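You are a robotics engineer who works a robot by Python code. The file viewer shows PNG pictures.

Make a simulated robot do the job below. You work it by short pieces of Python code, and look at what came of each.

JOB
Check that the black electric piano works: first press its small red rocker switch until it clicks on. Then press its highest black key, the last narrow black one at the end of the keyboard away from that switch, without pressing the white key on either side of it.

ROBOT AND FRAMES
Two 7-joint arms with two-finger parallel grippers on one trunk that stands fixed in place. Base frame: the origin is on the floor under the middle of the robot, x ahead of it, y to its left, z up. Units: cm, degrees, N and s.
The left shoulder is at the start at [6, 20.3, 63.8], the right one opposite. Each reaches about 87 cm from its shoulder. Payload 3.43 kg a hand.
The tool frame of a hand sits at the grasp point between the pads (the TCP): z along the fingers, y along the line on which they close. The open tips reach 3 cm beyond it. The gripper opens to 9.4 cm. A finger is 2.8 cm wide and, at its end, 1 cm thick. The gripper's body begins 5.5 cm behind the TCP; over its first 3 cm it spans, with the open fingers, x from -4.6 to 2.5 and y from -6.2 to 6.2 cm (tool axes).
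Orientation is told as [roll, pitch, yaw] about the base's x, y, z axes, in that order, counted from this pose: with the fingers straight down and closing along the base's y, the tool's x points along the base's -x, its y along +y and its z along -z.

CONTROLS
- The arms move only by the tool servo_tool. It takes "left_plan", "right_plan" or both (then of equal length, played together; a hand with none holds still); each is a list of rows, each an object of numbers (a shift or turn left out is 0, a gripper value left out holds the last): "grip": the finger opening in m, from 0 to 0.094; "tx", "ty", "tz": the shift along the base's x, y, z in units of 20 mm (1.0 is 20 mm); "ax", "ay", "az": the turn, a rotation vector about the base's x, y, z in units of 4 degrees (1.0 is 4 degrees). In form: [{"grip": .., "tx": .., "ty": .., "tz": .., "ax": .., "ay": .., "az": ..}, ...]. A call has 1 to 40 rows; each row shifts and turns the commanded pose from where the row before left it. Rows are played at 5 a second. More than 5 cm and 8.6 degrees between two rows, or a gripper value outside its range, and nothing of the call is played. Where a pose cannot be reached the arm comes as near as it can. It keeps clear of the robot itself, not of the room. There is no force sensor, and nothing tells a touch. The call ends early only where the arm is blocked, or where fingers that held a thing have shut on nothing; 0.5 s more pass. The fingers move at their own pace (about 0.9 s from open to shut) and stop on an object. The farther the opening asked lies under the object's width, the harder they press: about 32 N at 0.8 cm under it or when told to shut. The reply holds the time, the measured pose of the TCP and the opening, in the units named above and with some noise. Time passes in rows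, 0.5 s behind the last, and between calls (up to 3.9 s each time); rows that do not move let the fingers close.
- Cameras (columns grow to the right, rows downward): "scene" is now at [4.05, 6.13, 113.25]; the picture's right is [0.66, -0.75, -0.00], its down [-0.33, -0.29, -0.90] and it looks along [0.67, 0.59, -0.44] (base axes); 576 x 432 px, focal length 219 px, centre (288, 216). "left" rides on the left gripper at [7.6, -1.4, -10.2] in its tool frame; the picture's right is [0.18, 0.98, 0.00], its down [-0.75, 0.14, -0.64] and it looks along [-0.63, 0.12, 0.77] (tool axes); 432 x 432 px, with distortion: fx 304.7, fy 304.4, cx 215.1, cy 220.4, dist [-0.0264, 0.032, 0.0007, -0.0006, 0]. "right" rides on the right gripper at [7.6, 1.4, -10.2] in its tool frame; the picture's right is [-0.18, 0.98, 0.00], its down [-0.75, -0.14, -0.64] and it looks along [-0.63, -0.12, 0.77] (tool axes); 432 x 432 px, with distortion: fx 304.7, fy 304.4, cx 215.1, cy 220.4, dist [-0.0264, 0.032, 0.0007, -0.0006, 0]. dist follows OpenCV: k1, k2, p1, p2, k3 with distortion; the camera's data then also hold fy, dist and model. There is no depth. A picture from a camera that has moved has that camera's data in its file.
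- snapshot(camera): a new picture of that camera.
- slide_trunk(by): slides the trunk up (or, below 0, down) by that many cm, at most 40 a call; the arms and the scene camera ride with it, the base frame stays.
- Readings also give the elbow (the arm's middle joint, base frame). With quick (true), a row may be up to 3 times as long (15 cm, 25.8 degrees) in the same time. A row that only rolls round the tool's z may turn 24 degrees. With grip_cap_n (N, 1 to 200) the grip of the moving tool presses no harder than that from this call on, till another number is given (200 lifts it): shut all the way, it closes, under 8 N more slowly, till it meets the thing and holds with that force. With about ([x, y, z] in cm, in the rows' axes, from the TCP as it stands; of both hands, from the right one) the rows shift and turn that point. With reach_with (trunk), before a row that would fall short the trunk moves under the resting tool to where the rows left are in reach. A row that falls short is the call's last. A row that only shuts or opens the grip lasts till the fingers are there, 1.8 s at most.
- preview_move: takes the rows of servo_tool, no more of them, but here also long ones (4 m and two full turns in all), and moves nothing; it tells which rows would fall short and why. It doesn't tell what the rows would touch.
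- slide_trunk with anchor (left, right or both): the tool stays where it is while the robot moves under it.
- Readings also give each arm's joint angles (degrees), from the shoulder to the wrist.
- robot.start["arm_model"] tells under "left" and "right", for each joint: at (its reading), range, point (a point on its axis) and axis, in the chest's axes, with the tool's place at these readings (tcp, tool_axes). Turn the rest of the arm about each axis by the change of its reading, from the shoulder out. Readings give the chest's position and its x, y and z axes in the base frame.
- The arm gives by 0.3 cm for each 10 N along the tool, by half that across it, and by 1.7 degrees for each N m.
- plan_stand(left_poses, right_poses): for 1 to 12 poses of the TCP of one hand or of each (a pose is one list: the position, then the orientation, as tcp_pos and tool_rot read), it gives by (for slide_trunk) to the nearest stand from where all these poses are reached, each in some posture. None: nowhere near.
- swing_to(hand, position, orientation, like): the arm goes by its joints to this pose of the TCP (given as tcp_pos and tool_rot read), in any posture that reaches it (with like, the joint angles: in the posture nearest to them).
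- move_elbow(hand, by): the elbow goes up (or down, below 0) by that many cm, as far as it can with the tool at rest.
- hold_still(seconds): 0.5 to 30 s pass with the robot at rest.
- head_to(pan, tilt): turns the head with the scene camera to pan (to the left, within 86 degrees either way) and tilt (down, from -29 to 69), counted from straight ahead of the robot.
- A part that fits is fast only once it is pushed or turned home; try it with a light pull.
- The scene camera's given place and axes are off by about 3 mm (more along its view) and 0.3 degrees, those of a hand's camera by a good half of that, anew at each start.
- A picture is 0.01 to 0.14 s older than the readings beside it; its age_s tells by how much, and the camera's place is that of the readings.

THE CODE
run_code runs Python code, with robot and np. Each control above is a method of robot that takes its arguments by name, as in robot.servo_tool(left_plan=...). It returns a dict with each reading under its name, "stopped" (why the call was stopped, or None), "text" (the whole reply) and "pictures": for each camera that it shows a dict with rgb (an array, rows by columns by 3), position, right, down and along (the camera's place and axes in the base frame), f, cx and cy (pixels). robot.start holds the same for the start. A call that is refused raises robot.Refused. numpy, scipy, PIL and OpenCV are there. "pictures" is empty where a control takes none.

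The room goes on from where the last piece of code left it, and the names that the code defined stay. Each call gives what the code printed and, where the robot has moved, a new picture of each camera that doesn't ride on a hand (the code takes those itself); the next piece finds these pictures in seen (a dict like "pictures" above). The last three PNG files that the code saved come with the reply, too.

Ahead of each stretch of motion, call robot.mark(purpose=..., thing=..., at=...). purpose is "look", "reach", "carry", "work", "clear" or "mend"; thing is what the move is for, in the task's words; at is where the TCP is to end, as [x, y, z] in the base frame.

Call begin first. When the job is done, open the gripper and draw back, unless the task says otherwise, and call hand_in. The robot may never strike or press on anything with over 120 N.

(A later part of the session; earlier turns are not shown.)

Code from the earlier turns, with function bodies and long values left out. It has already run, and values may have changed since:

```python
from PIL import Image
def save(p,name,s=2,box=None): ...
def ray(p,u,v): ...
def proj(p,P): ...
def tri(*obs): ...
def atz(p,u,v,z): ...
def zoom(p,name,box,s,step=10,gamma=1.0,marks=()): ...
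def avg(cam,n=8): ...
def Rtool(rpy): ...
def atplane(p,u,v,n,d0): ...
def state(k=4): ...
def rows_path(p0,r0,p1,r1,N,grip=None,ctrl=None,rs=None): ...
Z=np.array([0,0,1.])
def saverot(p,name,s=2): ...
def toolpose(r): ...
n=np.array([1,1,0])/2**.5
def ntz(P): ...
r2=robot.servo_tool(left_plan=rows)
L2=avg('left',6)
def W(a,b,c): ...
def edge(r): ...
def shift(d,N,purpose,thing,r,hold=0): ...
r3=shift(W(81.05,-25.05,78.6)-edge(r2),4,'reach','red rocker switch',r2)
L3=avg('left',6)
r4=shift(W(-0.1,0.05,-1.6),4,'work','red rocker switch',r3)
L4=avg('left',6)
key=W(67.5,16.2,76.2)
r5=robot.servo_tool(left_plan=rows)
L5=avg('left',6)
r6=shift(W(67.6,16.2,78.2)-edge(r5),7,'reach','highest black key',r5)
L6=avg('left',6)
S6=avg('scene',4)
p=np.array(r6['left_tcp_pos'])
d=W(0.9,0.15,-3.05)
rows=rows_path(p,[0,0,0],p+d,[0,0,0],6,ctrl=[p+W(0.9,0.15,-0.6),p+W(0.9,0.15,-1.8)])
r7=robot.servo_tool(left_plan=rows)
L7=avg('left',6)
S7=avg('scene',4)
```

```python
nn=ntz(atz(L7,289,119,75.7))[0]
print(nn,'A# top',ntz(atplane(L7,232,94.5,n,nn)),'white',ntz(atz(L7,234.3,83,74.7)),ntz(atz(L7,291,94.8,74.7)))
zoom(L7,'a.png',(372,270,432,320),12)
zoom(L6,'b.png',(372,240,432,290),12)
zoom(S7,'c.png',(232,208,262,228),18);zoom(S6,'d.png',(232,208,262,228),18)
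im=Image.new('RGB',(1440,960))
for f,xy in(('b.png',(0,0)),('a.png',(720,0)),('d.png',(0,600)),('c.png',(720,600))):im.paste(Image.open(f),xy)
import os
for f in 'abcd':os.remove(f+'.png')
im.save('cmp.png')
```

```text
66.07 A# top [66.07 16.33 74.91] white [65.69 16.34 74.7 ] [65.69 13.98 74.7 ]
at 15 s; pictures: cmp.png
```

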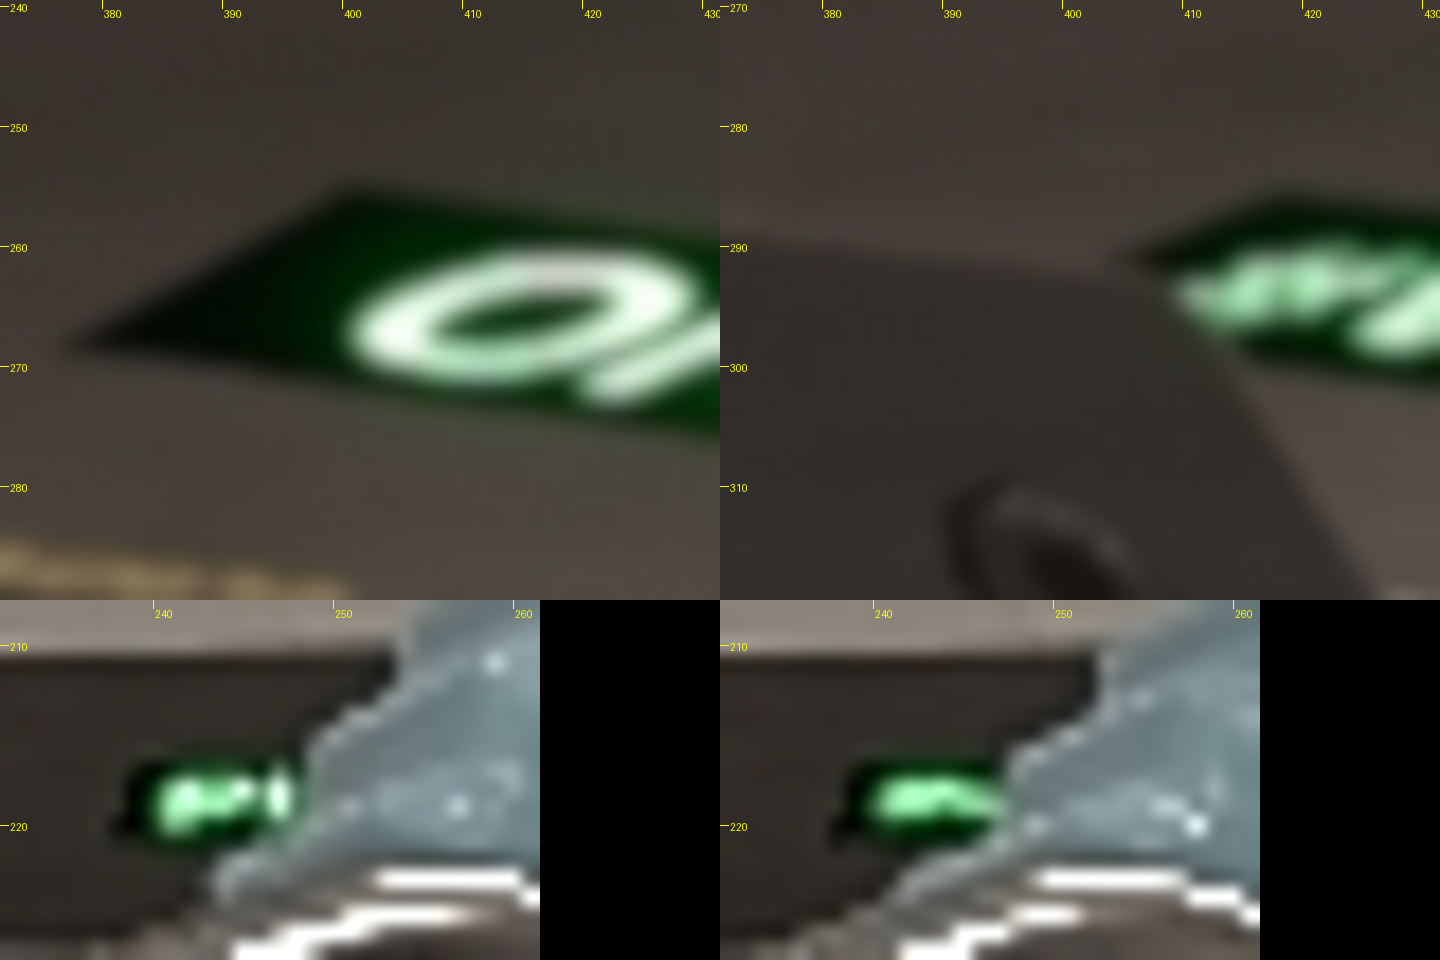

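```python
p=np.array(r7['left_tcp_pos']);p8=p+W(-11,-6,12)
rows=rows_path(p,[0,0,0],p8,[0,0,0],12,ctrl=[p+7*Z,p+W(-3,-1.5,11)])
for q in rows[4:]:q['grip']=0.094
print(sum(q['tz'] for q in rows[:4])*2)
pv=robot.preview_move(left_plan=rows)['text'];print(pv);assert pv.startswith('every')
robot.mark(purpose='clear',thing='highest black key',at=p8.round(2).tolist())
r8=robot.servo_tool(left_plan=rows);print(r8['text'])
L8=avg('left',4);S8=avg('scene',4)
saverot(L8,'l.png');zoom(S8,'s.png',(130,185,400,295),5,gamma=.7)
```

```text
4.839506172839506
every row is in reach
time: 18.1
left_tcp_pos: [48.08, 33.54, 90.43]
left_tool_rot: [0.1, -20.1, 45.0]
left_width: 9.41
left_joint angles: [9.4, 9.3, 27.3, 64.5, -41.7, 99.2, 49.9]
left_elbow: [15.06, 31.55, 94.87]
right_tcp_pos: [31.14, 1.66, 93.21]
right_tool_rot: [-0.1, 0.1, 0.0]
right_width: 9.39
right_joint angles: [-54.5, 18.9, 3.0, 62.4, -12.9, 115.3, 53.6]
right_elbow: [14.44, -19.81, 97.16]
left joints allow a turn about the tool's z of: [220.0, -120.0]
trunk travel left (down, up): [-19.3, 5.7]
chest position: [0.15, 0.06, 63.72]
chest axes: [[1.0, 0.0, -0.0018], [0.0, 1.0, -0.0009], [0.0018, 0.0009, 1.0]]
head pan, tilt: [41.2, 26.3]
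at 18 s; pictures: scene, l.png, s.png
```

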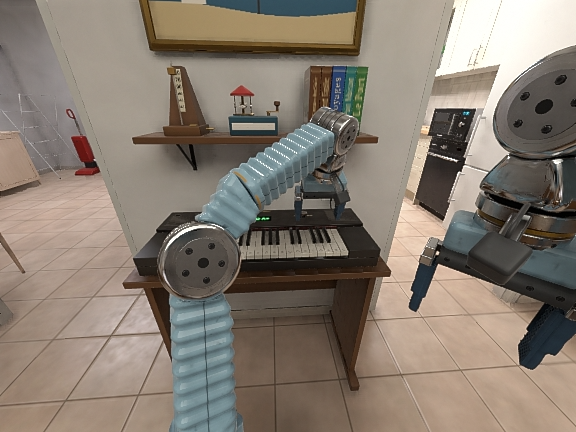

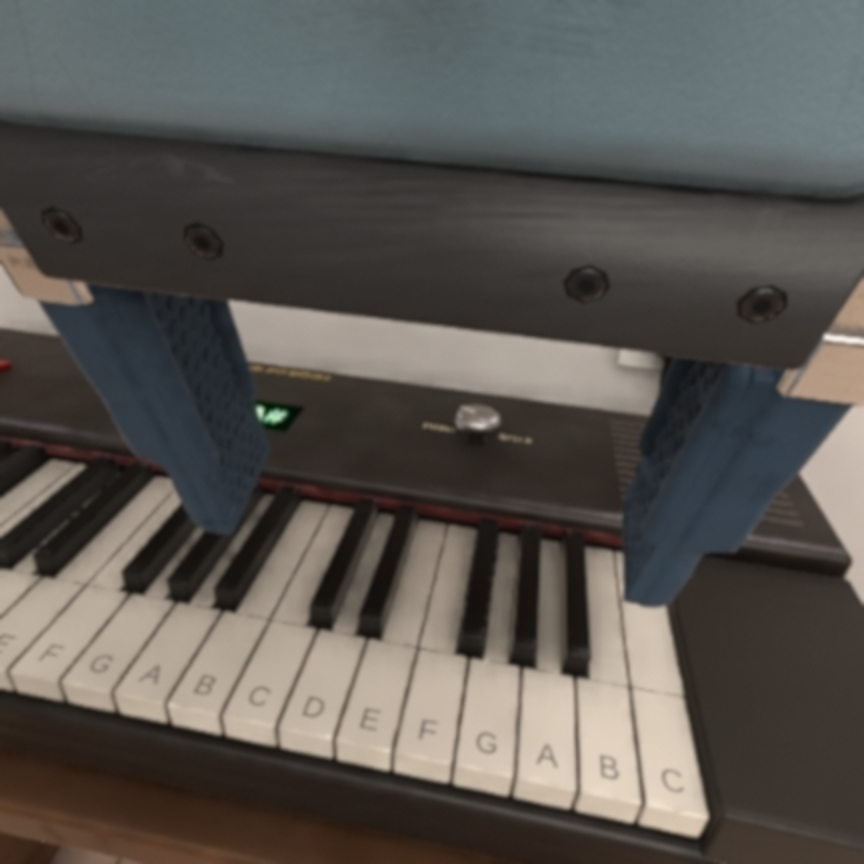

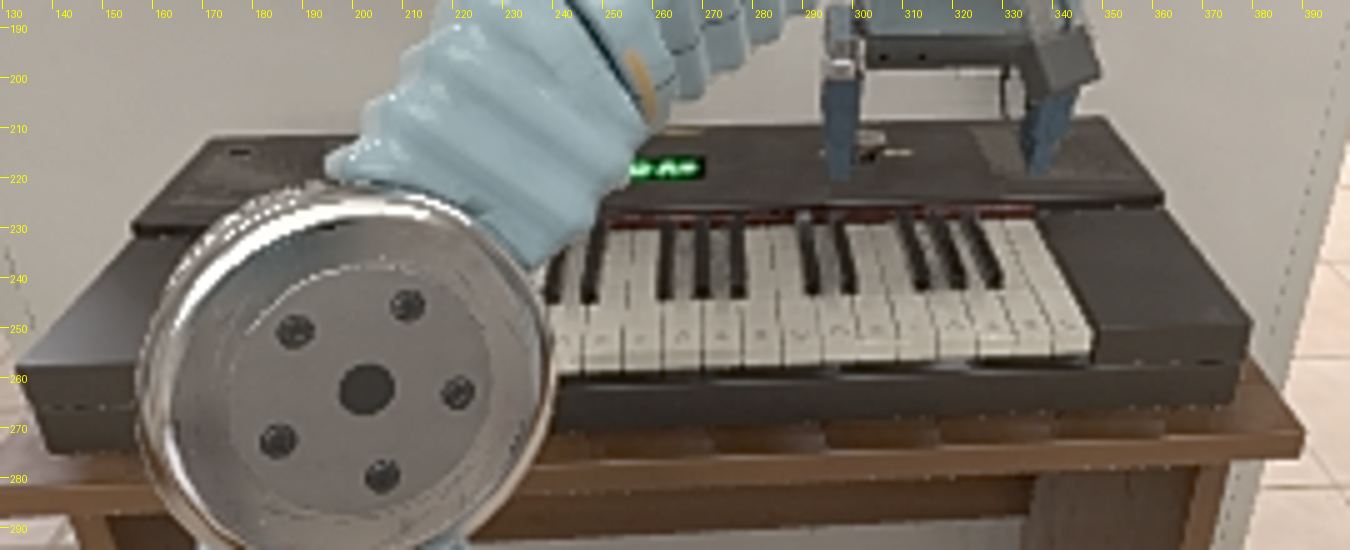

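Request:
hand_in()

```text
Handed in.
```

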